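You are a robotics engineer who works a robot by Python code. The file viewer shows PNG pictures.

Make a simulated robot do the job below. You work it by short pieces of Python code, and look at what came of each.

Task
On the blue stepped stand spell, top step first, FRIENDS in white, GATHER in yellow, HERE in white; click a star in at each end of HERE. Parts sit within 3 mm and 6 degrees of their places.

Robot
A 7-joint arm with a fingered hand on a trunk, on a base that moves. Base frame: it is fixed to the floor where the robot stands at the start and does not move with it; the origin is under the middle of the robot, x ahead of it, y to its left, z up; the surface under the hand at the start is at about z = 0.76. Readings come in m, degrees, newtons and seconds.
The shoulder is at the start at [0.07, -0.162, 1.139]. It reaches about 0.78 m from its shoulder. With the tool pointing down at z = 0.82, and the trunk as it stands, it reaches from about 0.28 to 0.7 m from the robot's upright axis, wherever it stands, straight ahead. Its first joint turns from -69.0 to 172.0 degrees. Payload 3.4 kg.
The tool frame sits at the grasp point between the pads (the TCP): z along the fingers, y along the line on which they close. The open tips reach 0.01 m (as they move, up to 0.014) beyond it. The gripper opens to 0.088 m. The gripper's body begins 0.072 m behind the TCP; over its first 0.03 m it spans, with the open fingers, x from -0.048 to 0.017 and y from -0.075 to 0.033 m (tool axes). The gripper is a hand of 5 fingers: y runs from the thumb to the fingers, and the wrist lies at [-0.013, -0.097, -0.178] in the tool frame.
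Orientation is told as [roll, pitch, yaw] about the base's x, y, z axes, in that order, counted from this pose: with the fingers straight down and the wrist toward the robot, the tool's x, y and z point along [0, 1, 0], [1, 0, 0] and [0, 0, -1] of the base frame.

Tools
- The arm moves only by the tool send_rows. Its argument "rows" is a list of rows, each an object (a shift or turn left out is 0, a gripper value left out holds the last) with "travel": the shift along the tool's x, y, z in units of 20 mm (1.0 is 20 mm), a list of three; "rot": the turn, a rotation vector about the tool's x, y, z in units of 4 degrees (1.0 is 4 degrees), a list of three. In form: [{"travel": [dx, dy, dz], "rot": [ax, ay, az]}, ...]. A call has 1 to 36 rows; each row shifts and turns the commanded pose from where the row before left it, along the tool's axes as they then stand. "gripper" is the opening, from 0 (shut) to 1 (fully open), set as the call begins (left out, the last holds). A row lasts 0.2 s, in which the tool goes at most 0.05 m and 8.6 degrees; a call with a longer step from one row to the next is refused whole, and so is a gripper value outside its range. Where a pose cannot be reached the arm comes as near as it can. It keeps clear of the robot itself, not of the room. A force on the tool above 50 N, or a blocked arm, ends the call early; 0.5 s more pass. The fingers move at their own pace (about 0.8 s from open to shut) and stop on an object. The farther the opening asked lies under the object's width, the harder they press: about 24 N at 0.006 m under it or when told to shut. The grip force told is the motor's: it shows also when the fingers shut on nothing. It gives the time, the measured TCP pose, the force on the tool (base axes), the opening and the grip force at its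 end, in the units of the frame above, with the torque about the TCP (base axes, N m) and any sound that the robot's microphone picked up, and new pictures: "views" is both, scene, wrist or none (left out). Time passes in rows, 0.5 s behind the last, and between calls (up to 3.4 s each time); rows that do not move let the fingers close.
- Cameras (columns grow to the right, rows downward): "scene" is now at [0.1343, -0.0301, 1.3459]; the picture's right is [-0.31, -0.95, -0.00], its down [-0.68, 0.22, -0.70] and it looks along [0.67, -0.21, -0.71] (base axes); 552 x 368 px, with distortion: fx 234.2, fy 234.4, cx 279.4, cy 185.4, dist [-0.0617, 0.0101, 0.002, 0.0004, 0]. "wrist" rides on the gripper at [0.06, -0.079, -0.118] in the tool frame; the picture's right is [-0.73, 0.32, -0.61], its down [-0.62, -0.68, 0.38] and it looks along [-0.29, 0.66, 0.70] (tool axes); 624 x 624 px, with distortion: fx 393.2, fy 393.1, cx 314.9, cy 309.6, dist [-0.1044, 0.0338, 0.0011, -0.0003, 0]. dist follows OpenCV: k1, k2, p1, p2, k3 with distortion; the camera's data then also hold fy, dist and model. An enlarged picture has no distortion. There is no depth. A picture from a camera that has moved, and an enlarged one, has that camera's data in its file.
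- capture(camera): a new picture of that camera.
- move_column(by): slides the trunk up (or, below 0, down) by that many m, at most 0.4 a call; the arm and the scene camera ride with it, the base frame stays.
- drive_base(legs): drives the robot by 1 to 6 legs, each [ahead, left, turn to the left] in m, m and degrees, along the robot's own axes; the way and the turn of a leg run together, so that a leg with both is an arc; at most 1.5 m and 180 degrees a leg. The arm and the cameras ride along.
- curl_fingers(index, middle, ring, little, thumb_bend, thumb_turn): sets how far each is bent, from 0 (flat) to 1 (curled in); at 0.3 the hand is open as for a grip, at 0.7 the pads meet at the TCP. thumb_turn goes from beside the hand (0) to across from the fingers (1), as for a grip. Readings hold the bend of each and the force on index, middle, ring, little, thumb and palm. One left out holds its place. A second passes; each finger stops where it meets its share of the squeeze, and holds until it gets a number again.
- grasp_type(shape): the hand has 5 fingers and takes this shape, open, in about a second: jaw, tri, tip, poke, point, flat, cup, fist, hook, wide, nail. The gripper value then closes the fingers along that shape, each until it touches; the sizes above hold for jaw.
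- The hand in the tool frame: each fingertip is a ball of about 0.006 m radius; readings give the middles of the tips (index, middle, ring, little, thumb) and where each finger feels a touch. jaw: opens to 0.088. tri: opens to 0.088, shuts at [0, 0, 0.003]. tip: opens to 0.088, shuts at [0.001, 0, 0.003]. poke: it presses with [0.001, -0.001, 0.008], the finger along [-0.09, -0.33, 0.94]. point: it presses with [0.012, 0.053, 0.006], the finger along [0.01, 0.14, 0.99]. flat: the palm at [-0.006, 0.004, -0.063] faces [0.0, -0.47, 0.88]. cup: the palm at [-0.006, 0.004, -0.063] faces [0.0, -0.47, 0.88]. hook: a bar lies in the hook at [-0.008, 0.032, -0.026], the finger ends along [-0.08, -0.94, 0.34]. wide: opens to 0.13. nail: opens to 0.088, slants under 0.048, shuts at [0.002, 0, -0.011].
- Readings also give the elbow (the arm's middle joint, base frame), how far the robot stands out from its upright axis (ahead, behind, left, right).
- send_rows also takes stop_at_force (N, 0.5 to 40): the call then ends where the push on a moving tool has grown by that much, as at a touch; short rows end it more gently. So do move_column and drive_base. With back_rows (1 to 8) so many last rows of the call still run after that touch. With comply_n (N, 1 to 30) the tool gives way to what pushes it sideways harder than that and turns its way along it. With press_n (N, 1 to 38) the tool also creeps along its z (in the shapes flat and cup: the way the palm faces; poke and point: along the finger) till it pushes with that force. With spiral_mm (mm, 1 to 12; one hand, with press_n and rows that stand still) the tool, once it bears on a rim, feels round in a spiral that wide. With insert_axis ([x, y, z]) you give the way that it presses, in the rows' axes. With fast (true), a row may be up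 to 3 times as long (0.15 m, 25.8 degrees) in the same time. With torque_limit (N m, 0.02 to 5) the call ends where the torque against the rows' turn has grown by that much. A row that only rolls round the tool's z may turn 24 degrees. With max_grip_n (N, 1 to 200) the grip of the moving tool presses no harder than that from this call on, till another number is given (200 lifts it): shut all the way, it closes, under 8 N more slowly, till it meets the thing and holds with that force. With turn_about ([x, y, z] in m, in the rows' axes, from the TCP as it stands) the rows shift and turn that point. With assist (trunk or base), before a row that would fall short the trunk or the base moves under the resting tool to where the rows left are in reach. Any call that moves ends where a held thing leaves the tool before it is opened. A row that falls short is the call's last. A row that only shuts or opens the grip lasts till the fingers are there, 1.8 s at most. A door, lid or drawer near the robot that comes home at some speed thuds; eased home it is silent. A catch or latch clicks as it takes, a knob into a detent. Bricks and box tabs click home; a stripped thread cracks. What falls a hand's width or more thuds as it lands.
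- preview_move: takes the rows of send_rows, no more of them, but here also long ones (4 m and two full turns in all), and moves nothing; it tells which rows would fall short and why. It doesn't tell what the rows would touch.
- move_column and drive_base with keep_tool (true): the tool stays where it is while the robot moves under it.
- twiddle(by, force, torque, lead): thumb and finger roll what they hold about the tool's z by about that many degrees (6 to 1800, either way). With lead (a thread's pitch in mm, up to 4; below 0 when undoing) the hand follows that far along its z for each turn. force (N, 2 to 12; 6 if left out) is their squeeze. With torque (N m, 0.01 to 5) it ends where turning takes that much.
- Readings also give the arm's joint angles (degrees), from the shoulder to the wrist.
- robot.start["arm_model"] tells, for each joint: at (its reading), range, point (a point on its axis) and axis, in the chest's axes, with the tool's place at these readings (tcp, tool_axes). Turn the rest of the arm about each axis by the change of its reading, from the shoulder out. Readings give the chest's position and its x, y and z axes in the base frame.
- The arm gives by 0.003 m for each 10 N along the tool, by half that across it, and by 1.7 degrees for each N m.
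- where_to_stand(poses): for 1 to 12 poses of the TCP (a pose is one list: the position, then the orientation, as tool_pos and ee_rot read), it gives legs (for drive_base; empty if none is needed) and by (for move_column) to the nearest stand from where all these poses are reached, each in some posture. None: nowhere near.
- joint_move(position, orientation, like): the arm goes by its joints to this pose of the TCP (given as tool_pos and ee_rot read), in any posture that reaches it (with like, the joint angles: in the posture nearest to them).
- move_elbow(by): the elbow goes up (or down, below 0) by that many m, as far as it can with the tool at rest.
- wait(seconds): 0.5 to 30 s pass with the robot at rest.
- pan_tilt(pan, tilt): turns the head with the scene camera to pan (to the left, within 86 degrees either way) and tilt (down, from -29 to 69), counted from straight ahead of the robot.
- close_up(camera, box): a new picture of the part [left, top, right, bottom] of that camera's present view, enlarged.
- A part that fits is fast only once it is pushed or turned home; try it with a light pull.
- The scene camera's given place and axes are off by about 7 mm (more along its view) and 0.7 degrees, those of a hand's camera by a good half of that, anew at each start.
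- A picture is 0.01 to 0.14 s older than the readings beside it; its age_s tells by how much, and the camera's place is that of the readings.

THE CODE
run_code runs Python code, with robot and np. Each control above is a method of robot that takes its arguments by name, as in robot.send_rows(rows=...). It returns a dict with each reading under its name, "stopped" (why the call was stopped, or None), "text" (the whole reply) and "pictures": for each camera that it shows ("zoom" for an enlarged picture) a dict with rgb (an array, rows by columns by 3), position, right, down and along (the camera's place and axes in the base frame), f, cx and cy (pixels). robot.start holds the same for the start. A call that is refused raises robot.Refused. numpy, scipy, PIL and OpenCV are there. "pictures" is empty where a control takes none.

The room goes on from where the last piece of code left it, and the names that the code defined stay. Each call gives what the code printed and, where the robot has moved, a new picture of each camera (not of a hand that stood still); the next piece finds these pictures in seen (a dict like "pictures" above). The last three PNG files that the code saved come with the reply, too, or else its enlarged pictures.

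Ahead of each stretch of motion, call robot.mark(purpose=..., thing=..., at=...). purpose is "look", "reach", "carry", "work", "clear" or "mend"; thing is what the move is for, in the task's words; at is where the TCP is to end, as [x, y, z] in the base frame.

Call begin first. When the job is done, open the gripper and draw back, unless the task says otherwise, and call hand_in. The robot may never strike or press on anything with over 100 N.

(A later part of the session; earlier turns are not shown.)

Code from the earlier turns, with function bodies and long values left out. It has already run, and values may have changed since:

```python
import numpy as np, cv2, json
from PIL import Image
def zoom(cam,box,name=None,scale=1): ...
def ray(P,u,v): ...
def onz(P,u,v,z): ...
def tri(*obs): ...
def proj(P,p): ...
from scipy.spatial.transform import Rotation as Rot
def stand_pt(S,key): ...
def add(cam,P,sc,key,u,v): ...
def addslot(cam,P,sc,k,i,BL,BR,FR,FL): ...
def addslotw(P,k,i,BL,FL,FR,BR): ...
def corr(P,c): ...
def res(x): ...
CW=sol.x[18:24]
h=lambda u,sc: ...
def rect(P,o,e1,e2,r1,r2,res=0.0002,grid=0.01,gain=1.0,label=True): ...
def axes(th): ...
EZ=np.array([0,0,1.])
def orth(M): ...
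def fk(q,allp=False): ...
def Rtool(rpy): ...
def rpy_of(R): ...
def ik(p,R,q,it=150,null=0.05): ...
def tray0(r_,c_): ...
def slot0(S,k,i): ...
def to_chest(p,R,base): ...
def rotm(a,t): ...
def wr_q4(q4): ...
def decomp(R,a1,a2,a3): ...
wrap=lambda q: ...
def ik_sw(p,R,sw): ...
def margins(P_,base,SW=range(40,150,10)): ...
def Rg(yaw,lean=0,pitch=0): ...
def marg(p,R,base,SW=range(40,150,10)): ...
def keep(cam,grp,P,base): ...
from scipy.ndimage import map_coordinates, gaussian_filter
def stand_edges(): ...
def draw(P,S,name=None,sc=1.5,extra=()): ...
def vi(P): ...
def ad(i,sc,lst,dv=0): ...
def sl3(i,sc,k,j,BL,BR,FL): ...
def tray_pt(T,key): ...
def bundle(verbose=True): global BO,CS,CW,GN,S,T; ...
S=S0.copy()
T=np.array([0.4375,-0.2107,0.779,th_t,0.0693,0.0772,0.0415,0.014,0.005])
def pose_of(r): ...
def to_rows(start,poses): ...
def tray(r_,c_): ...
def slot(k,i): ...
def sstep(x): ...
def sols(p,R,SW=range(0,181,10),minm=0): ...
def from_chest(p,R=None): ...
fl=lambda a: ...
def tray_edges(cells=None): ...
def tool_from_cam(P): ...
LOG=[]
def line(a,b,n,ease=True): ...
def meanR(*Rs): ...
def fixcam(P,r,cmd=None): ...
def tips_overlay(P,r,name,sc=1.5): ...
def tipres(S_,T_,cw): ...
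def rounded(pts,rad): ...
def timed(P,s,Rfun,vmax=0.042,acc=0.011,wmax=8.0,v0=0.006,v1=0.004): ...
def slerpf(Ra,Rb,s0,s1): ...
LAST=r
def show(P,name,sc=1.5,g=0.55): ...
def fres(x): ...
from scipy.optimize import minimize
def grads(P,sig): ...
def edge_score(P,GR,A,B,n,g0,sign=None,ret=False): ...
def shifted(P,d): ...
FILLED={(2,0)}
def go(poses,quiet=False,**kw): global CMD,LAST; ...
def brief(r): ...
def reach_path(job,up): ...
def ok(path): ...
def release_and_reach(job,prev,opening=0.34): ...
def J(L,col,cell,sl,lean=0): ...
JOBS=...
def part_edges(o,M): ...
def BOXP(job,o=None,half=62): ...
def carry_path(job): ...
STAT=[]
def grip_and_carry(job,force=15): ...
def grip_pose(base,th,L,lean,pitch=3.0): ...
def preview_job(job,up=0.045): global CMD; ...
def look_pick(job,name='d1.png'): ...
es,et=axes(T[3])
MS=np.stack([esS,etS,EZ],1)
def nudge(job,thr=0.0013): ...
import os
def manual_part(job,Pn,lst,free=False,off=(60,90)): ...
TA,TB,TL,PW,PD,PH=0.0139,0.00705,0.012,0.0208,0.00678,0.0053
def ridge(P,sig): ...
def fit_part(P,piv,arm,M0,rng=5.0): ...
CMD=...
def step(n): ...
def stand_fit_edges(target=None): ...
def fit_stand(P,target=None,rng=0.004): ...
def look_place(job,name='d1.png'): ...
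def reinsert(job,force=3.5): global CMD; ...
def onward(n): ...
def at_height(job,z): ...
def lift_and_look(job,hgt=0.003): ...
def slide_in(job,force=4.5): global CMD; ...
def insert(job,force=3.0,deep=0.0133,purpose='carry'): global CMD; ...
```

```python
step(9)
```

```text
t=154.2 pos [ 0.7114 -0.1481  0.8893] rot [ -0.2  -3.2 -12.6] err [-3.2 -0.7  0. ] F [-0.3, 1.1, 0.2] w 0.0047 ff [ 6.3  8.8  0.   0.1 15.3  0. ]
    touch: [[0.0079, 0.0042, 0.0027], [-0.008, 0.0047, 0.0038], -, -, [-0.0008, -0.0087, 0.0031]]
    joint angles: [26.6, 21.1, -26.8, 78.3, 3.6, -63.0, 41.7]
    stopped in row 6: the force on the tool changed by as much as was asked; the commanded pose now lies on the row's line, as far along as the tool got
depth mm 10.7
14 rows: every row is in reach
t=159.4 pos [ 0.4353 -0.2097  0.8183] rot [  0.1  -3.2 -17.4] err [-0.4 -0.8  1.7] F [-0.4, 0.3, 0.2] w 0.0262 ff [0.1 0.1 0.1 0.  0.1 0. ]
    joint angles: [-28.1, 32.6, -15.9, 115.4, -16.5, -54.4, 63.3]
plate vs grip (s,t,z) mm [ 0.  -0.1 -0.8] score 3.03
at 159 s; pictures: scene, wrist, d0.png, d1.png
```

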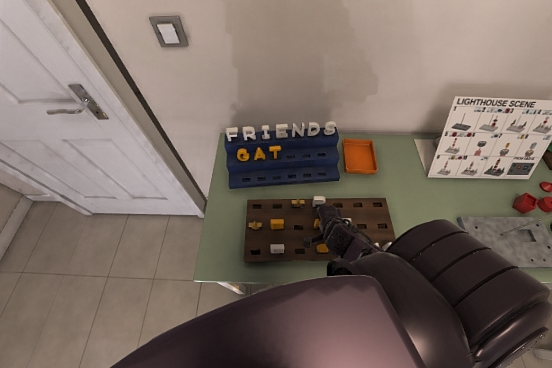

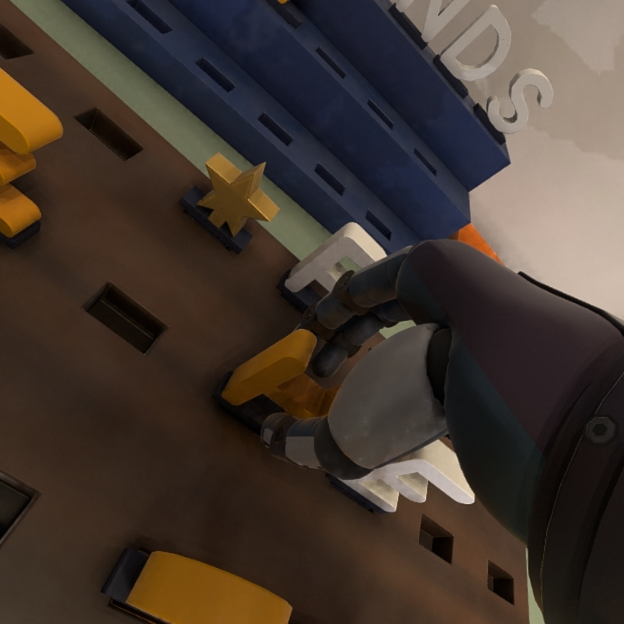

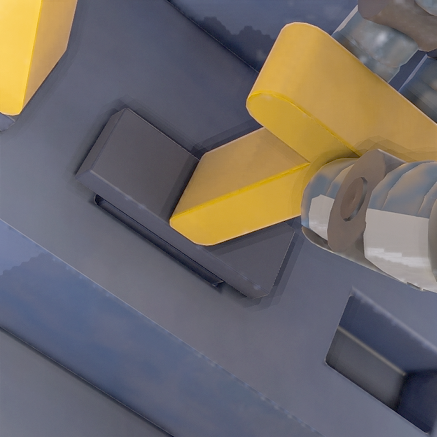

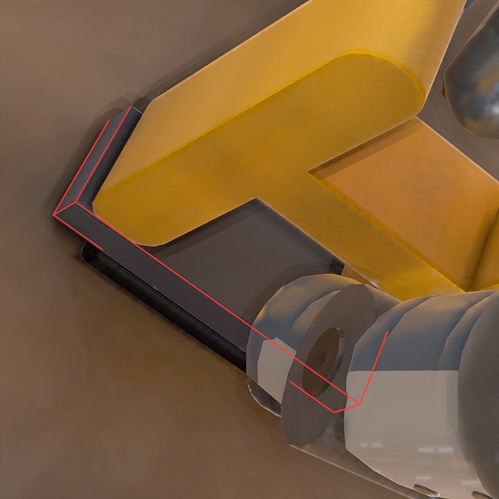

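```python
r=grip_and_carry(JOBS[10])
```

```text
14 rows: every row is in reach
t=160.9 pos [ 0.4354 -0.2097  0.8178] rot [  0.1  -3.2 -17.4] err [-0.3 -0.8  1.2] F [-0.2, -1.2, 0.3] w 0.0060 ff [ 6.9  7.3  0.   0.1 14.4  0. ]
    mean force: [-0.23, -0.01, 0.09]
    touch: [[0.007, 0.0048, 0.0045], [-0.0066, 0.0052, 0.003], -, -, [0.0002, -0.0084, 0.0032]]
    joint angles: [-28.1, 32.5, -15.9, 115.3, -16.6, -54.3, 63.3]
t=165.1 pos [ 0.6982 -0.1982  0.8865] rot [  0.   -2.9 -13.2] err [-2.1 -0.4  1. ] F [-0.4, 0.0, -0.1] w 0.0076 ff [ 7.9  7.4  0.1  0.  15.3  0. ]
    touch: [[0.0079, 0.0045, 0.0025], [-0.0086, 0.0054, 0.0034], -, -, [0.0002, -0.0072, 0.0028]]
    joint angles: [23.2, 27.6, -24.4, 80.7, 9.0, -60.2, 39.8]
stand fit q 0.52 n 26; true-CMD [ 0.5 -0.5  0.9] true-read [ 2.6 -0.1 -0.1] | in hand [-0.2 -1.2 -0.5  1.7 -1.  -0.8] [7.76 6.13 5.66 4.82 4.68 3.85] | TAB-SLOT mm [0.88 0.68 6.9 ]
at 165 s; pictures: scene, wrist, d1.png
```

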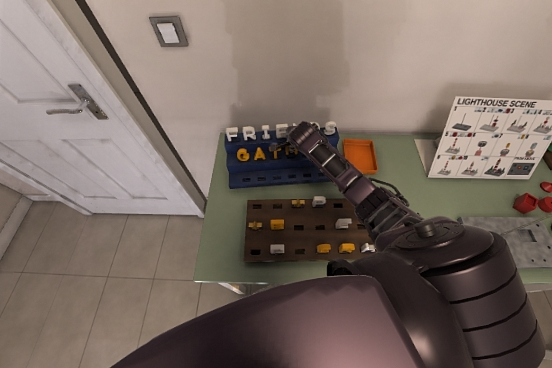

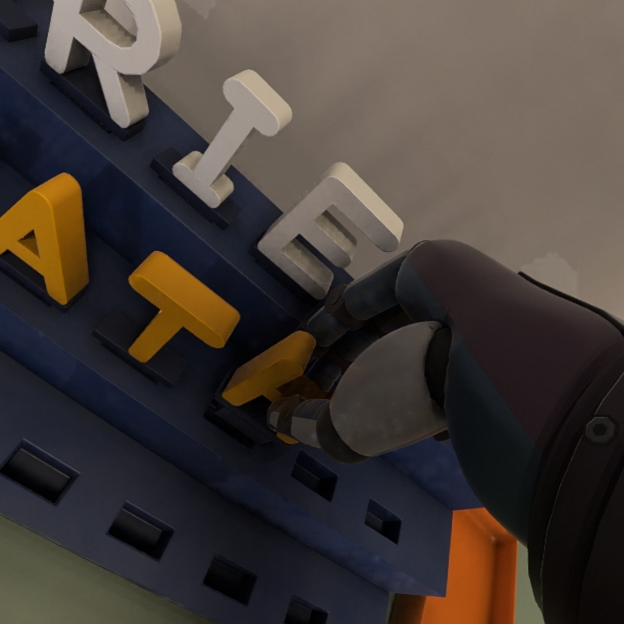

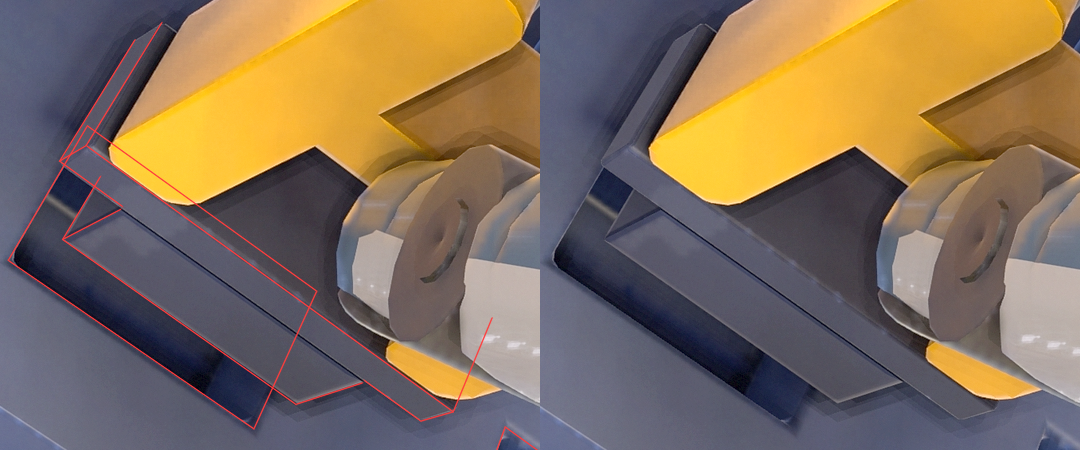

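```python
at_height(JOBS[10],0.0065);JOBS[10]['open']=0.27;step(10)
```

```text
tab at known height [1.03 0.88 6.5 ]
t=166.7 pos [ 0.6974 -0.1973  0.867 ] rot [  0.   -2.9 -13.1] err [-2.6 -0.6  1.3] F [1.8, 0.6, 1.3] w 0.0069 ff [ 7.7  7.2  0.   0.1 14.5  0. ]
    touch: [[0.0073, 0.0053, 0.0035], [-0.0091, 0.0053, 0.0034], -, -, [0.0002, -0.0072, 0.0034]]
    joint angles: [22.9, 26.3, -24.8, 77.3, 7.7, -57.0, 40.1]
depth mm 12.9
13 rows: every row is in reach
t=171.8 pos [ 0.4745 -0.0744  0.8377] rot [ 12.   -3.2 -17.1] err [-2.6  0.6  0.4] F [0.8, 0.6, 0.2] w 0.0237 ff [0.  0.  0.  0.  0.1 0.1]
    joint angles: [-16.4, 21.0, -27.5, 115.5, -19.3, -60.0, 65.5]
plate vs grip (s,t,z) mm [-0.7  0.6 -0.2] score 3.21
at 172 s; pictures: scene, wrist, d0.png, d1.png
```

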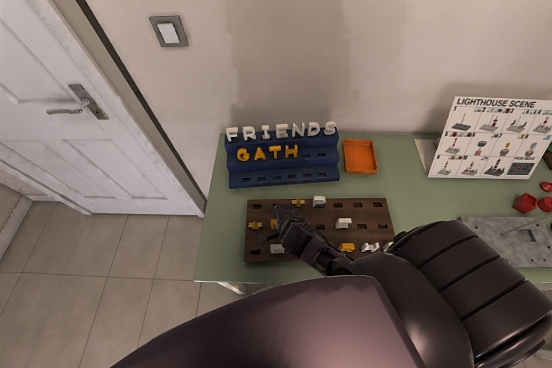

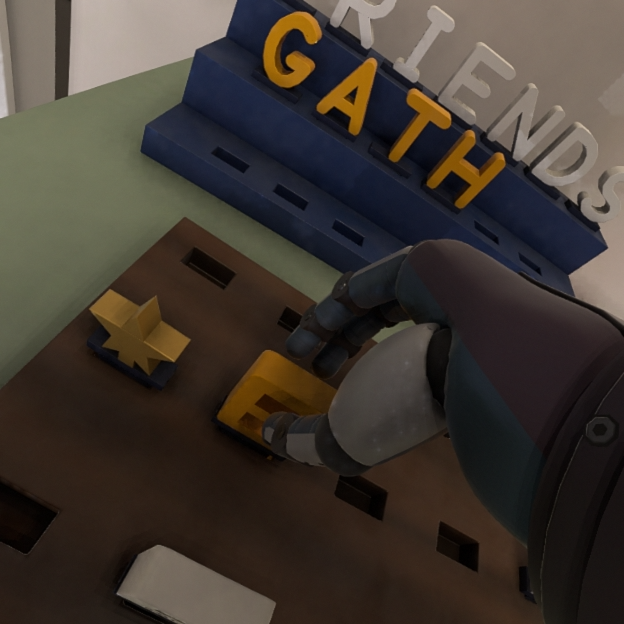

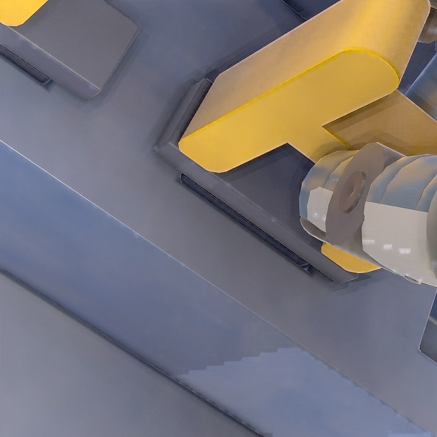

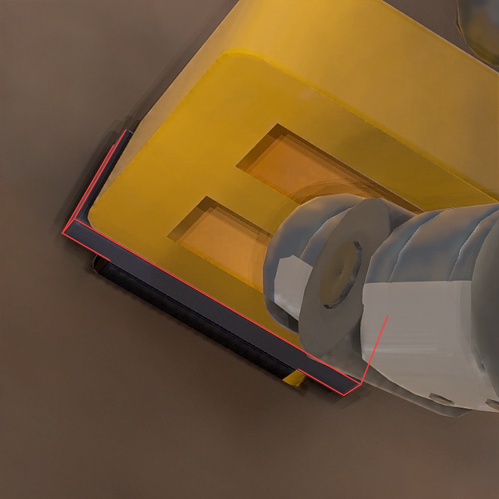

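```python
r=grip_and_carry(JOBS[11])
```

```text
15 rows: every row is in reach
t=172.9 pos [ 0.4744 -0.0744  0.8378] rot [ 12.   -3.2 -17.1] err [-2.7  0.6  0.5] F [0.6, 0.0, 0.2] w 0.0091 ff [4.6 3.6 0.1 0.  8.2 0.1]
    mean force: [0.29, -0.08, -0.08]
    touch: [[0.0067, 0.0068, 0.0031], [-0.0063, 0.0057, 0.0035], -, -, [-0.0003, -0.0077, 0.0032]]
    joint angles: [-16.4, 21.0, -27.5, 115.5, -19.3, -60.0, 65.5]
t=177.0 pos [ 0.6856 -0.2499  0.9082] rot [ 11.9  -2.9 -13.3] err [-2.1  1.9  1.9] F [-1.5, -0.4, -1.1] w 0.0064 ff [ 8.4  6.9  0.1  0.1 15.4  0. ]
    touch: [[0.008, 0.0061, 0.0035], [-0.0068, 0.0074, 0.0031], -, -, [-0.0003, -0.0067, 0.0029]]
    joint angles: [17.7, 38.0, -17.6, 84.1, 29.6, -51.8, 34.7]
stand fit q 0.53 n 24; true-CMD [-0.1  1.5  2. ] true-read [ 2.  -0.5  0.1] | in hand [-0.1 -0.1 -0.5  0.5 -2.   1.5] [7.36 7.35 6.74 6.58 6.07 6.03] | TAB-SLOT mm [0.68 0.17 8.06]
at 177 s; pictures: scene, wrist, d1.png
```

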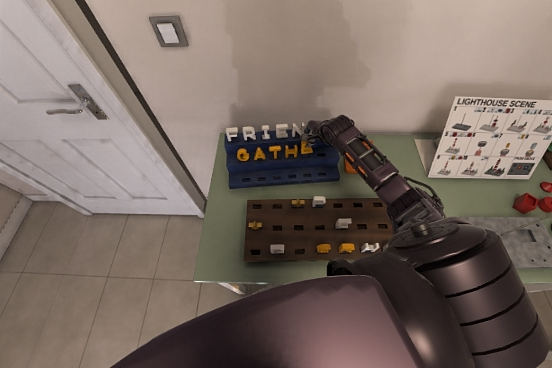

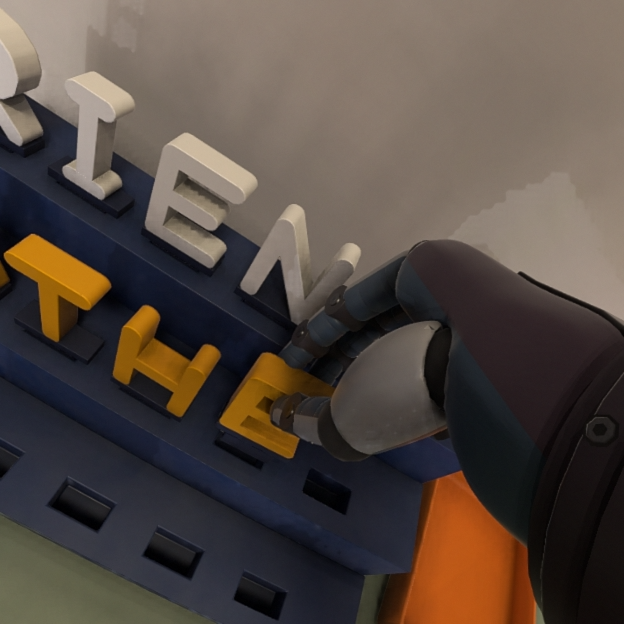

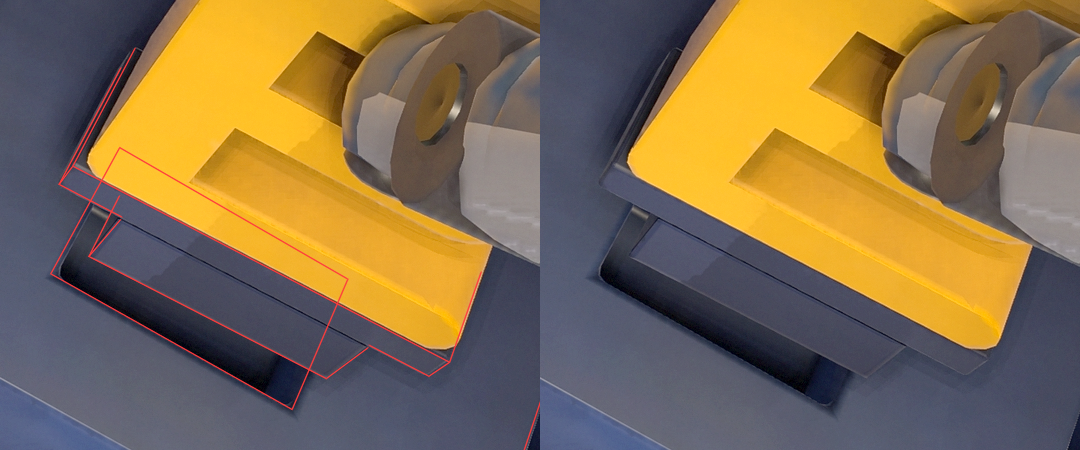

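```python
step(11)
```

```text
t=179.0 pos [ 0.6863 -0.251   0.8892] rot [ 12.3  -2.9 -13.9] err [-1.3  0.7  0. ] F [-1.1, 0.5, 1.3] w 0.0064 ff [ 8.6  6.8  0.   0.  15.5  0. ]
    touch: [[0.0077, 0.0056, 0.0035], [-0.0076, 0.0067, 0.0031], -, -, [0.0005, -0.0066, 0.0032]]
    joint angles: [17.5, 36.6, -17.9, 80.3, 29.4, -48.4, 33.7]
    stopped in row 6: the force on the tool changed by as much as was asked; the commanded pose now lies on the row's line, as far along as the tool got
depth mm 11.0
14 rows: every row is in reach
t=184.3 pos [ 0.3387 -0.2507  0.8405] rot [  6.2  -3.4 -17.4] err [-3.  -1.5  3.1] F [0.8, -0.4, -0.4] w 0.0253 ff [0. 0. 0. 0. 0. 0.]
    joint angles: [-54.4, 26.6, 5.6, 122.8, -7.8, -33.4, 53.3]
plate vs grip (s,t,z) mm [-1.9 -0.1 -1.4] score 3.02
at 184 s; pictures: scene, wrist, d0.png, d1.png
```

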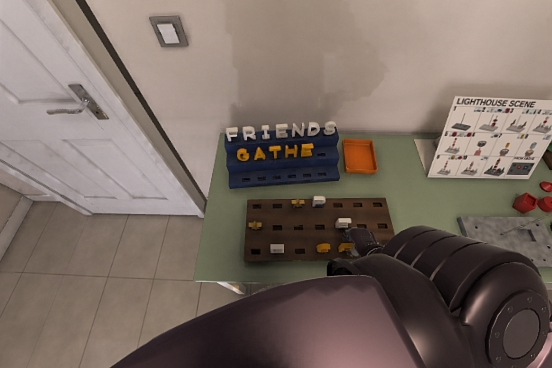

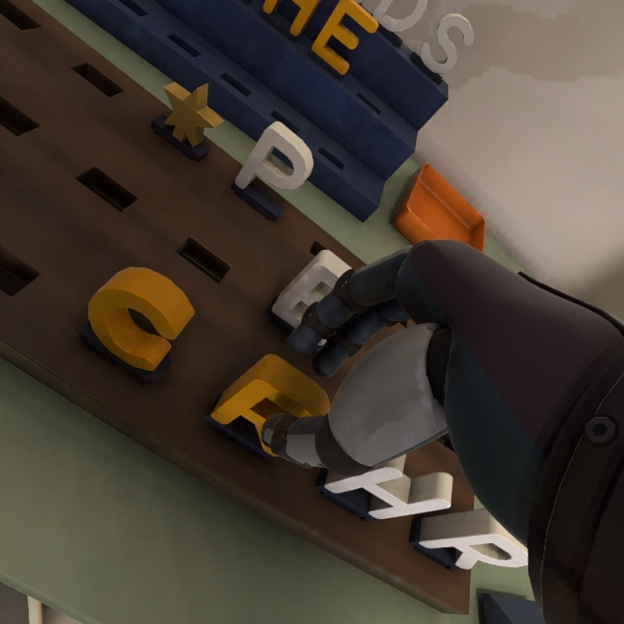

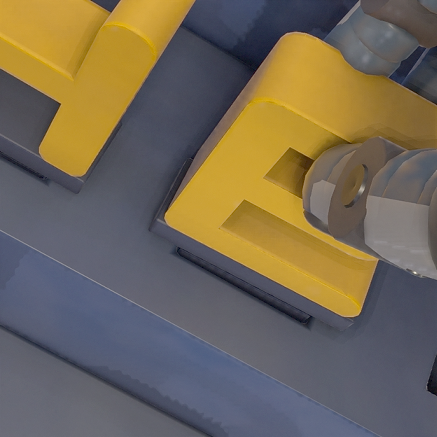

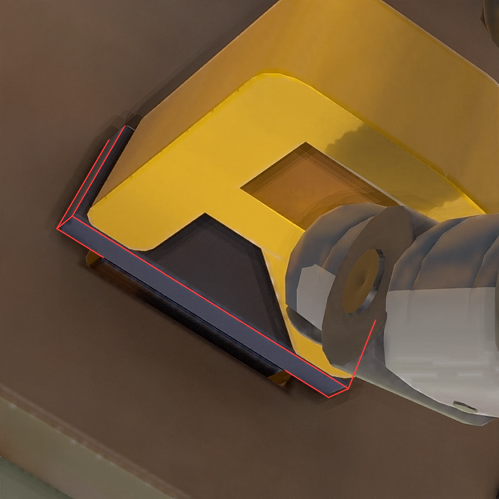

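```python
print(np.array([Rot.from_matrix(pose_of(r_)[1]@c[1].T).as_rotvec(degrees=True) for c,r_ in LOG[-16:]]).mean(0),np.array([(pose_of(r_)[0]-c[0])*1e3 for c,r_ in LOG[-16:]]).mean(0))
def fit_tray(job):
    left={(r_,c_) for r_ in range(3) for c_ in range(7)}-{j['cell'] for j in JOBS if j['slot'] in FILLED}
    P0=fixcam(zoom('wrist',[40,90,520,570]),LAST,CMD);P=corr(P0,CW);M0=np.stack([es,et,EZ],1);A=[];B=[]
    for c in left:
        o=tray(*c)
        for a,b in [((-PW,-PD,0),(-TA,-PD,0)),((TA,-PD,0),(PW,-PD,0)),((-PW,-PD,0),(-PW,-PD,PH)),((PW,-PD,0),(PW,-PD,PH)),((-PW,-PD,0),(-PW,PD,0)),((PW,-PD,PH),(PW,PD,PH))]: A.append(o+M0@a);B.append(o+M0@b)
    A,B=np.array(A),np.array(B);okk=np.ones(len(A),bool)
    for X in (A,B): uv=proj(P,X);okk&=(uv>4).all(1)&(uv<619).all(1)&((X-P['position'])@P['along']>0.05)
    A,B=A[okk],B[okk];rgb=P['rgb'].astype(float);g=np.log(rgb[...,0]+10)-np.log(rgb[...,2]+10)
    GR=(gaussian_filter(g,1.2,order=(0,1)),gaussian_filter(g,1.2,order=(1,0)))
    sc=lambda d:edge_score(P,GR,A-d,B-d,7,0.1).sum();gs=np.arange(-0.003,0.0031,0.0006)
    b=max((np.array([x,y,z]) for x in gs for y in gs for z in gs),key=sc)
    o=minimize(lambda x:-sc(x*1e-3)+0.03*x[2]**2,b*1e3,method='Nelder-Mead',options=dict(initial_simplex=b*1e3+np.vstack([np.zeros(3),0.4*np.eye(3)])))
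    pt=tool_from_cam(P0)[0]+o.x*1e-3;print('true-CMD (s,t,z)',(M0.T@(pt-CMD[0])*1e3).round(1),'score',round(-o.fun,1),len(A));return pt
ptR=fit_tray(JOBS[12])
```

```text
[-0.0408 -0.0901 -0.0778] [-2.2112 -0.4026  1.0458]
true-CMD (s,t,z) [ 2.  -0.8  3.1] score 15.6 42
at 184 s; pictures: 341_zoom.png
```

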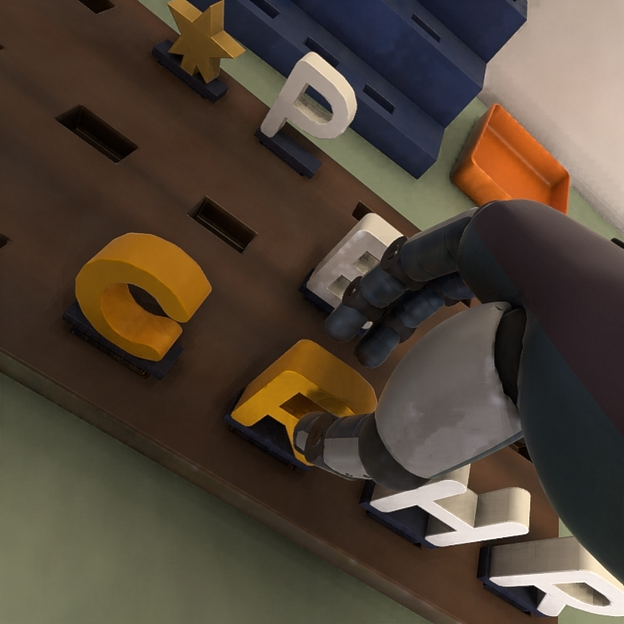

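```python
def regrip_pose(job,pt,gain=0.85):
    global CMD
    g=grip_pose(tray(*job['cell']),T[3],job['L'],job['lean'])
    CMD=(CMD[0]+gain*(pt-CMD[0]),CMD[1])
    robot.mark(purpose='reach',thing=job['name'],at=fl(g[0]));go([g],quiet=True)
regrip_pose(JOBS[12],ptR)
r=grip_and_carry(JOBS[12])
```

```text
16 rows: every row is in reach
t=186.1 pos [ 0.3418 -0.2499  0.8377] rot [  6.1  -3.2 -17.3] err [ 0.1 -0.7  0.3] F [-0.4, -0.4, -0.1] w 0.0086 ff [3.5 3.7 0.  0.  7.2 0. ]
    mean force: [0.33, 0.19, 0.24]
    touch: [[0.0068, 0.0071, 0.0033], [-0.0065, 0.0069, 0.003], -, -, [-0.0004, -0.0061, 0.0028]]
    joint angles: [-53.7, 26.3, 5.2, 122.2, -7.9, -33.4, 53.1]
t=190.5 pos [ 0.6746 -0.3025  0.9066] rot [  5.8  -3.1 -13.4] err [-1.1  0.6  0.3] F [-0.5, 0.7, -1.0] w 0.0089 ff [ 6.8  7.9  0.   0.  14.7  0. ]
    touch: [[0.0064, 0.008, 0.0027], [-0.0081, 0.0068, 0.0029], -, -, [-0.0012, -0.0059, 0.0029]]
    joint angles: [16.7, 43.5, -18.3, 82.6, 30.7, -50.6, 32.5]
stand fit q 0.52 n 15; true-CMD [1.5 1.1 1.7] true-read [2.6 0.4 1.4] | in hand [ 0.   0.6  0.5 -0.  -0.4 -0.9] [7.63 7.63 7.62 6.75 6.46 6.13] | TAB-SLOT mm [-0.92  1.77  8.75]
at 190 s; pictures: scene, wrist, d1.png
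```

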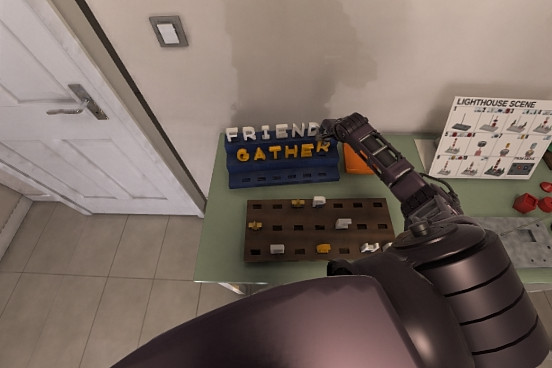

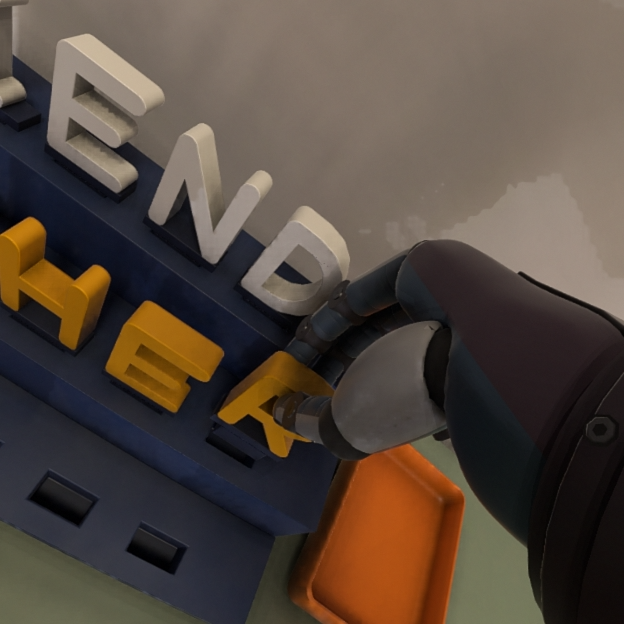

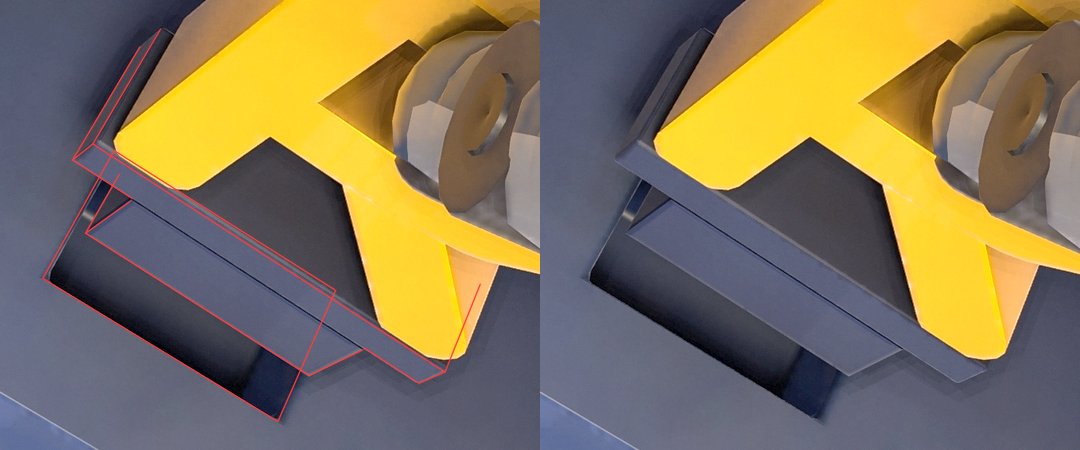

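```python
def step(n):
    global CMD
    job=JOBS[n];at_height(job,job['fit'][0][2]-0.0005)
    if insert(job):
        if LAST['stopped']: CMD=(CMD[0]+EZ*0.001,CMD[1])
        onward(n)
step(12)
```

```text
tab at known height [-0.78  1.99  8.25]
t=192.4 pos [ 0.6728 -0.3021  0.8891] rot [  6.   -3.  -12.8] err [-0.8  1.3  0. ] F [-0.2, -1.4, 0.2] w 0.0089 ff [ 6.7  8.1  0.   0.1 14.7  0. ]
    touch: [[0.0068, 0.0081, 0.0025], [-0.0075, 0.0071, 0.0032], -, -, [-0.001, -0.0059, 0.003]]
    joint angles: [16.2, 42.2, -18.9, 79.5, 30.5, -47.3, 31.1]
    stopped in row 6: the force on the tool changed by as much as was asked; the commanded pose now lies on the row's line, as far along as the tool got
depth mm 10.7
15 rows: every row is in reach
t=197.2 pos [ 0.3161 -0.3194  0.8171] rot [  0.1  -2.9 -17. ] err [-3.9  0.1  0.5] F [-0.2, -0.3, -0.1] w 0.0260 ff [0.  0.  0.  0.1 0.  0. ]
    joint angles: [-56.5, 28.7, 11.2, 113.3, -5.8, -26.0, 50.6]
plate vs grip (s,t,z) mm [ 2.9  3.7 -0.2] score 2.63
at 197 s; pictures: scene, wrist, d0.png, d1.png
```

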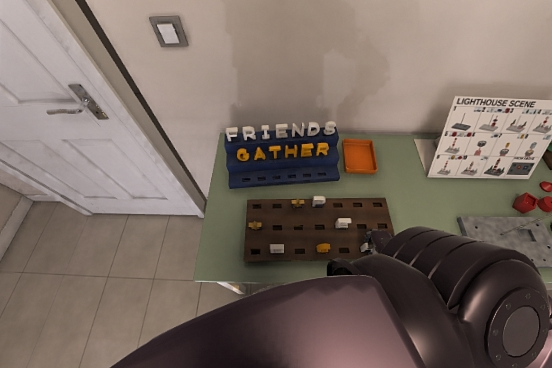

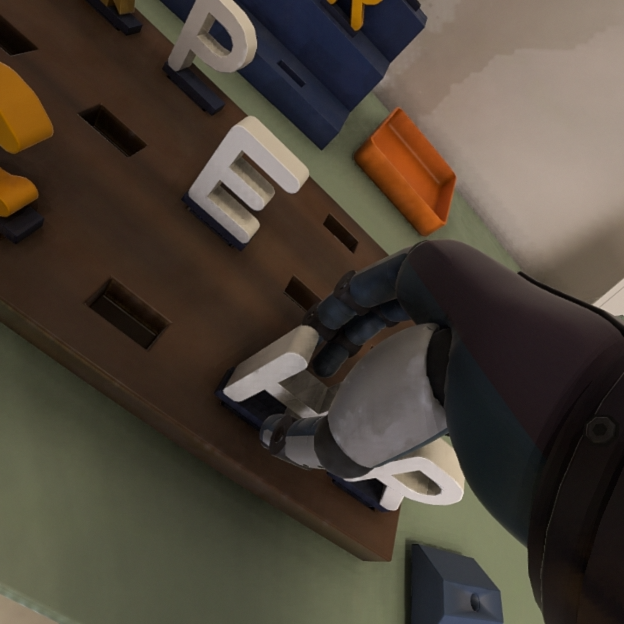

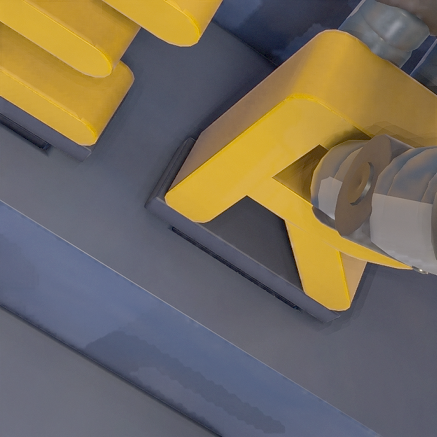

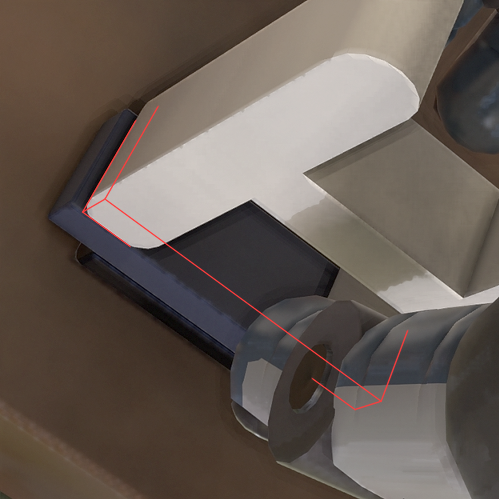

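```python
ptH=fit_tray(JOBS[13]);Image.fromarray(np.zeros((8,8,3),np.uint8)).save('d1.png')
```

```text
true-CMD (s,t,z) [ 0.4 -1.3  0.4] score 7.4 21
at 197 s; pictures: d1.png
```

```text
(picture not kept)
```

```python
def look_pick(job,name='d1.png'):
    job['pt']=fit_tray(job)
    P=corr(fixcam(zoom('wrist',BOXP(job)),LAST,CMD),CW);P=shifted(P,job['pt']-tool_from_cam(fixcam(seen['wrist'] if False else zoom('wrist',BOXP(job)),LAST,CMD))[0])
    Image.fromarray(draw(P,S,None,0.7,part_edges(tray(*job['cell']),np.stack([es,et,EZ],1))[:9])).save(name)
r=grip_and_carry(JOBS[13])
```

```text
20 rows: every row is in reach
t=199.4 pos [ 0.3199 -0.3185  0.8159] rot [  0.1  -2.9 -17. ] err [-0.1  1.  -0.7] F [-0.2, 0.3, -0.4] w 0.0078 ff [ 6.8  8.4  0.1  0.  15.6  0. ]
    mean force: [0.06, -0.07, 0.28]
    touch: [[0.0061, 0.0057, 0.0036], [-0.0063, 0.0057, 0.0024], -, -, [0.0022, -0.0069, 0.0025]]
    joint angles: [-56.1, 28.9, 11.0, 113.1, -5.6, -26.2, 50.5]
t=204.4 pos [ 0.6702 -0.0773  0.8375] rot [ -0.1  -2.8 -13.3] err [-2.2 -0.9 -1.9] F [-0.3, 0.8, -0.3] w 0.0073 ff [ 7.2  7.4  0.   0.1 14.7  0. ]
    touch: [[0.0076, 0.0067, 0.0027], [-0.0062, 0.0058, 0.0022], -, -, [0.0011, -0.0067, 0.0029]]
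    joint angles: [20.0, 11.4, -28.5, 77.0, -10.1, -61.4, 49.2]
stand fit q 0.50 n 19; true-CMD [ 0.3 -1.2 -0.8] true-read [ 2.6 -0.3  1.1] | in hand [ 0.   0.1  0.2  1.7 -0.2 -3. ] [7.89 7.88 7.87 6.26 6.2  5.89] | TAB-SLOT mm [1.32 1.99 5.91]
at 204 s; pictures: scene, wrist, d1.png
```

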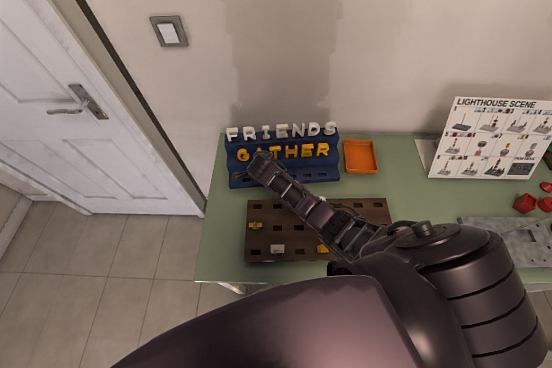

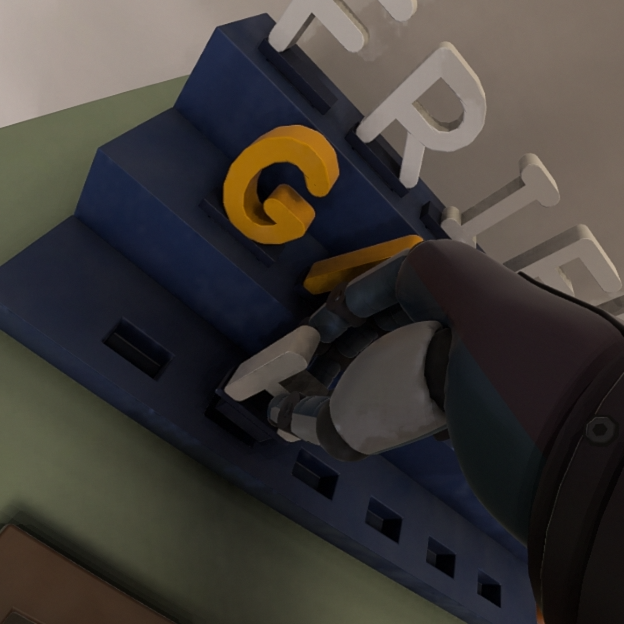

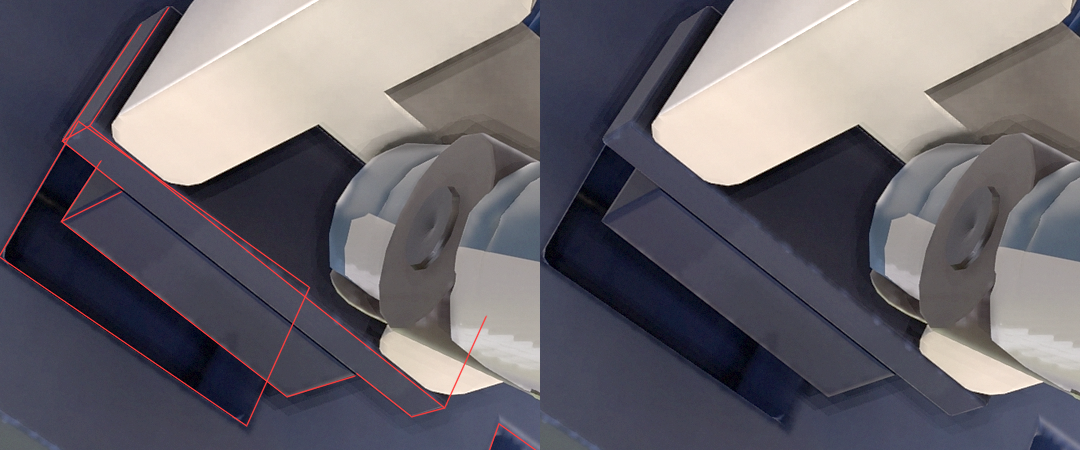

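```python
def step(n):
    global CMD
    job=JOBS[n];old=job['fit'][0];look_place(job,'d2.png')
    if np.abs(job['fit'][0]-old)[:2].max()>0.0018: print('fit changed, look first');return
    os.remove('d2.png')
    at_height(job,job['fit'][0][2]-0.0005)
    if insert(job):
        if LAST['stopped']: CMD=(CMD[0]+EZ*0.001,CMD[1])
        onward(n)
JOBS[13]['open']=0.27
step(13)
```

```text
stand fit q 0.50 n 19; true-CMD [ 0.4 -1.2 -0.8] true-read [ 2.6 -0.3  1.1] | in hand [-0.   0.2  0.2  1.6 -0.2 -3. ] [7.85 7.84 6.17 6.13 6.11 5.94] | TAB-SLOT mm [1.26 1.97 5.86]
tab at known height [1.45 2.23 5.36]
t=206.5 pos [ 0.6697 -0.0758  0.8223] rot [ -0.1  -2.8 -10.8] err [-1.1 -1.3  0. ] F [-0.4, -1.2, 1.5] w 0.0075 ff [ 7.   8.   0.1  0.1 14.6  0.1]
    touch: [[0.0087, 0.0071, 0.0037], [-0.0065, 0.0056, 0.0037], -, -, [0.0009, -0.0068, 0.0026]]
    joint angles: [19.9, 11.4, -29.2, 73.5, -9.4, -56.8, 48.1]
    stopped in row 6: the force on the tool changed by as much as was asked; the commanded pose now lies on the row's line, as far along as the tool got
depth mm 10.9
15 rows: every row is in reach
t=211.8 pos [ 0.413  -0.2757  0.8359] rot [  0.1  -3.1 -17.1] err [-2.4 -0.9 -1.5] F [1.0, 0.2, -0.6] w 0.0244 ff [0.1 0.  0.  0.1 0.  0.1]
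    joint angles: [-39.0, 37.2, -2.1, 117.7, -7.0, -46.1, 58.2]
true-CMD (s,t,z) [-0.2 -1.4 -0.6] score 7.1 18
at 212 s; pictures: scene, wrist, d0.png, d1.png
```

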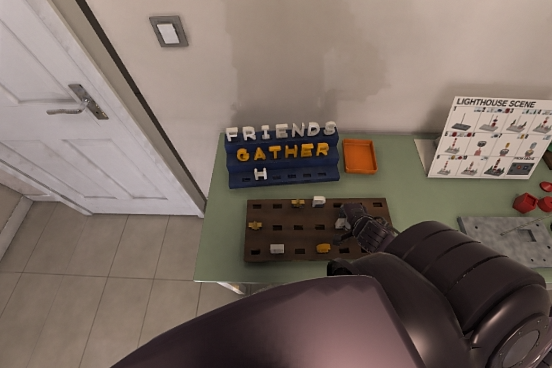

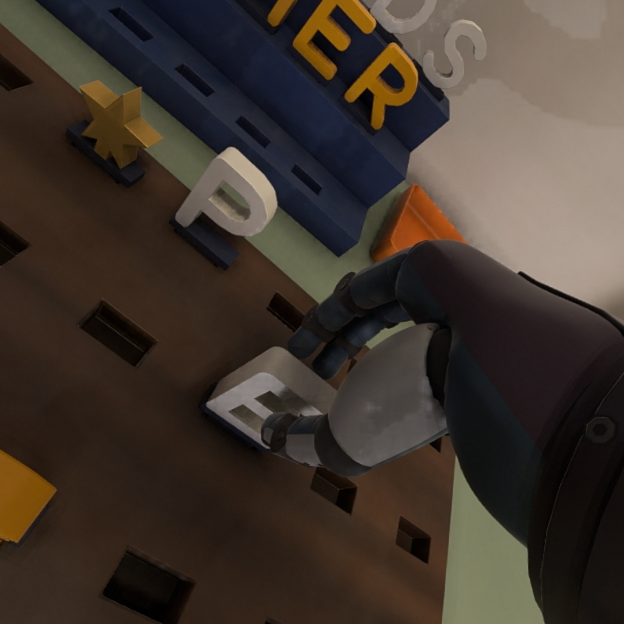

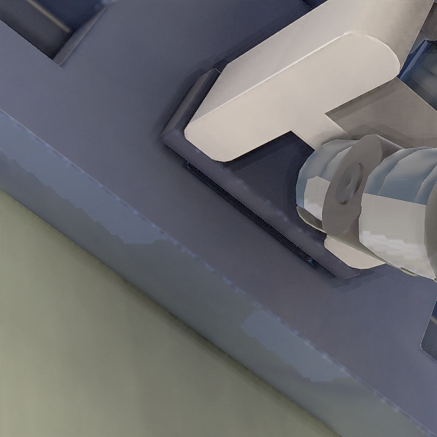

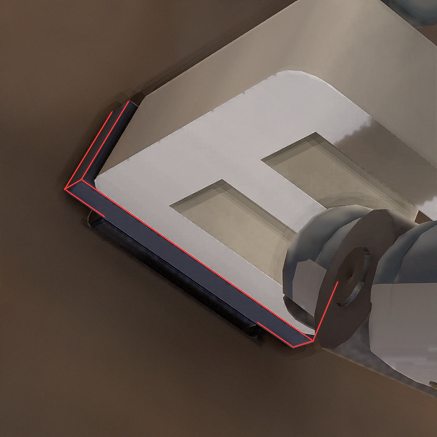

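```python
r=grip_and_carry(JOBS[14])
```

```text
17 rows: every row is in reach
t=213.3 pos [ 0.4131 -0.2757  0.8359] rot [  0.1  -3.1 -17.1] err [-2.3 -0.9 -1.5] F [0.0, -0.6, 0.7] w 0.0091 ff [ 6.9  6.4  0.1  0.  13.3  0.1]
    mean force: [0.15, 0.19, 0.04]
    touch: [[0.0079, 0.006, 0.003], [-0.0074, 0.0068, 0.0027], -, -, [-0.0001, -0.0066, 0.0017]]
    joint angles: [-39.0, 37.2, -2.1, 117.7, -7.1, -46.1, 58.2]
t=217.6 pos [ 0.6575 -0.1299  0.8567] rot [ -0.3  -2.8 -13.2] err [-2.5  0.  -3.5] F [0.2, -0.1, -0.6] w 0.0084 ff [ 8.   5.7  0.   0.  13.7  0.1]
    touch: [[0.0077, 0.0058, 0.0035], [-0.0082, 0.0061, 0.0025], -, -, [0.0006, -0.0073, 0.0028]]
    joint angles: [17.3, 21.0, -28.0, 86.5, -2.3, -64.0, 47.8]
stand fit q 0.50 n 22; true-CMD [-0.   0.2 -1.8] true-read [2.4 0.2 1.8] | in hand [-0.2  1.1  0.5  1.5 -1.3  0. ] [8.33 8.18 7.85 7.22 6.7  5.97] | TAB-SLOT mm [1.09 2.72 5.31]
at 218 s; pictures: scene, wrist, d1.png
```

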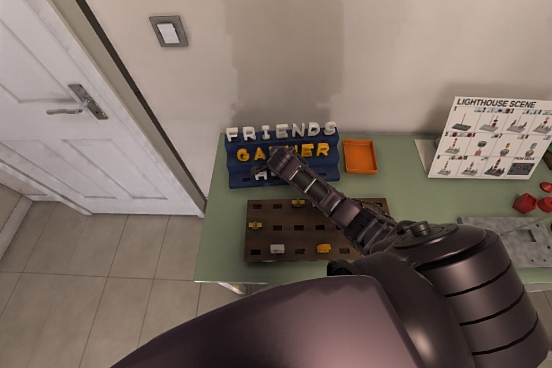

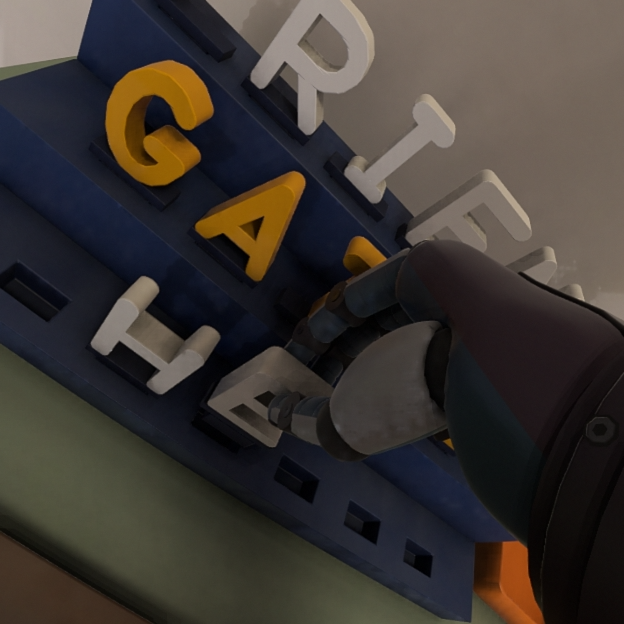

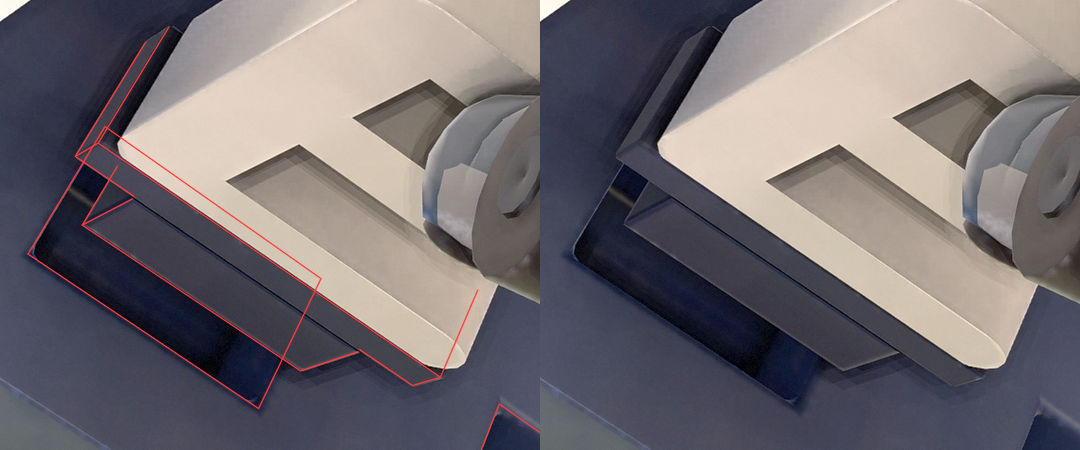

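```python
step(14)
```

```text
stand fit q 0.50 n 22; true-CMD [-0.   0.2 -1.7] true-read [2.4 0.2 1.8] | in hand [-0.   0.9  1.   1.5 -1.   0. ] [8.24 8.23 7.09 6.92 6.71 6.58] | TAB-SLOT mm [0.93 2.48 5.8 ]
tab at known height [1.1  2.71 5.3 ]
t=219.8 pos [ 0.6582 -0.1274  0.8405] rot [ -0.3  -2.8 -13.2] err [ 0.5  0.9 -1.1] F [-0.2, -2.0, 3.2] w 0.0089 ff [ 8.8  6.1  0.   0.1 14.4  0. ]
    touch: [[0.0085, 0.006, 0.0031], [-0.0085, 0.0058, 0.0023], -, -, [0.0015, -0.0067, 0.0028]]
    joint angles: [16.9, 19.8, -28.4, 83.0, -3.9, -60.7, 48.7]
depth mm 12.7
16 rows: every row is in reach
t=225.6 pos [ 0.2988 -0.3811  0.8371] rot [  0.2  -3.  -17.1] err [-1.8  1.3 -0.3] F [0.4, 0.1, 0.2] w 0.0245 ff [0.  0.1 0.  0.  0.  0. ]
    joint angles: [-62.7, 31.1, 22.3, 109.5, 17.1, -18.2, 33.1]
true-CMD (s,t,z) [0.3 0.3 0.1] score 2.4 6
at 226 s; pictures: scene, wrist, d0.png, d1.png
```

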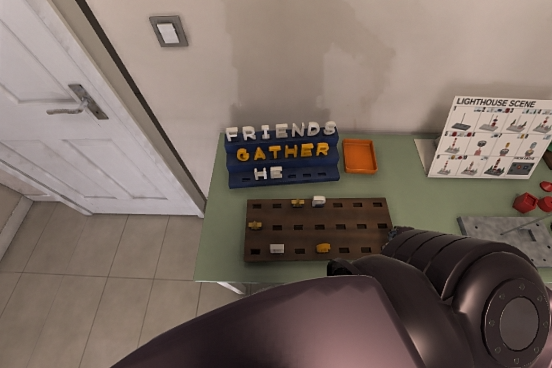

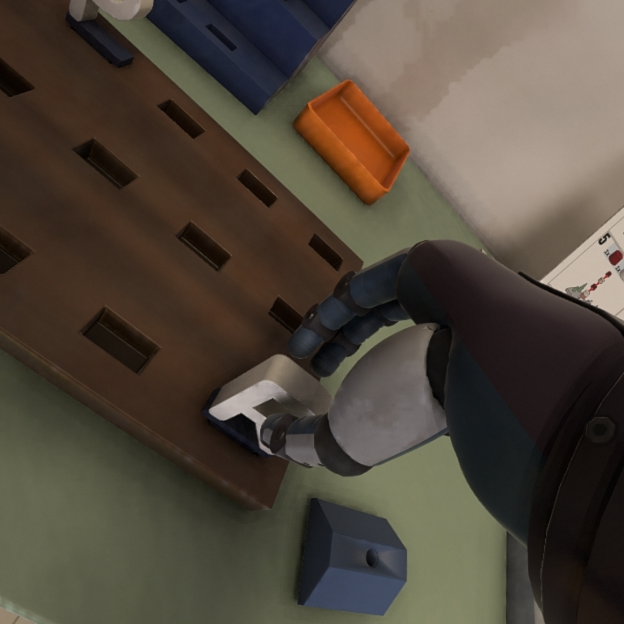

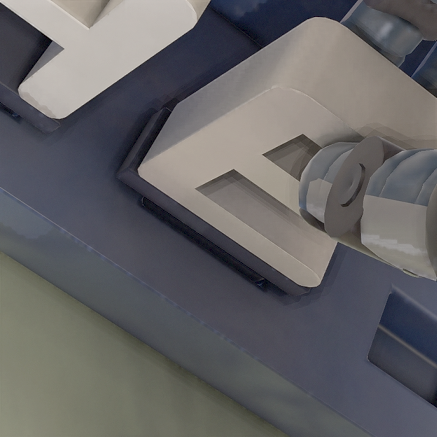

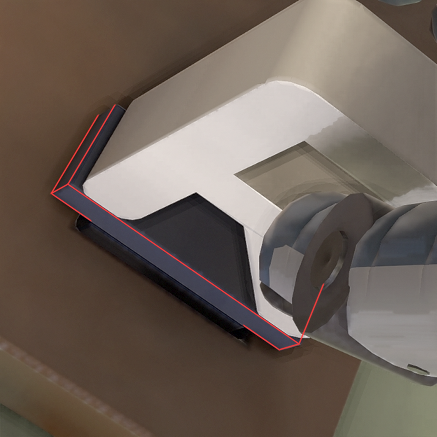

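```python
r=grip_and_carry(JOBS[15])
```

```text
20 rows: every row is in reach
t=227.1 pos [ 0.2989 -0.3811  0.8371] rot [  0.2  -3.  -17.1] err [-1.7  1.3 -0.3] F [0.6, 0.4, 0.3] w 0.0087 ff [ 6.6  6.9  0.   0.  13.6  0. ]
    mean force: [-0.09, 0.22, 0.24]
    touch: [[0.0082, 0.0069, 0.003], [-0.0069, 0.0072, 0.0028], -, -, [0.0008, -0.005, 0.0028]]
    joint angles: [-62.7, 31.1, 22.3, 109.5, 17.1, -18.2, 33.1]
t=232.0 pos [ 0.6472 -0.1807  0.8604] rot [  0.   -3.1 -13.2] err [-0.7  0.8  0.2] F [0.7, -0.2, 0.2] w 0.0082 ff [ 6.6  7.5  0.   0.  14.1  0. ]
    touch: [[0.007, 0.0069, 0.0026], [-0.0088, 0.0069, 0.003], -, -, [-0.0001, -0.0059, 0.0034]]
    joint angles: [9.4, 13.5, -5.6, 89.6, -2.3, -60.8, 25.8]
stand fit q 0.50 n 16; true-CMD [ 1.9 -0.2  1. ] true-read [ 2.6 -1.   0.8] | in hand [-0.1  0.5  0.1  0.9 -0.2 -1.6] [8.2  8.15 6.47 6.43 6.1  5.65] | TAB-SLOT mm [-0.1   3.39  7.64]
at 232 s; pictures: scene, wrist, d1.png
```

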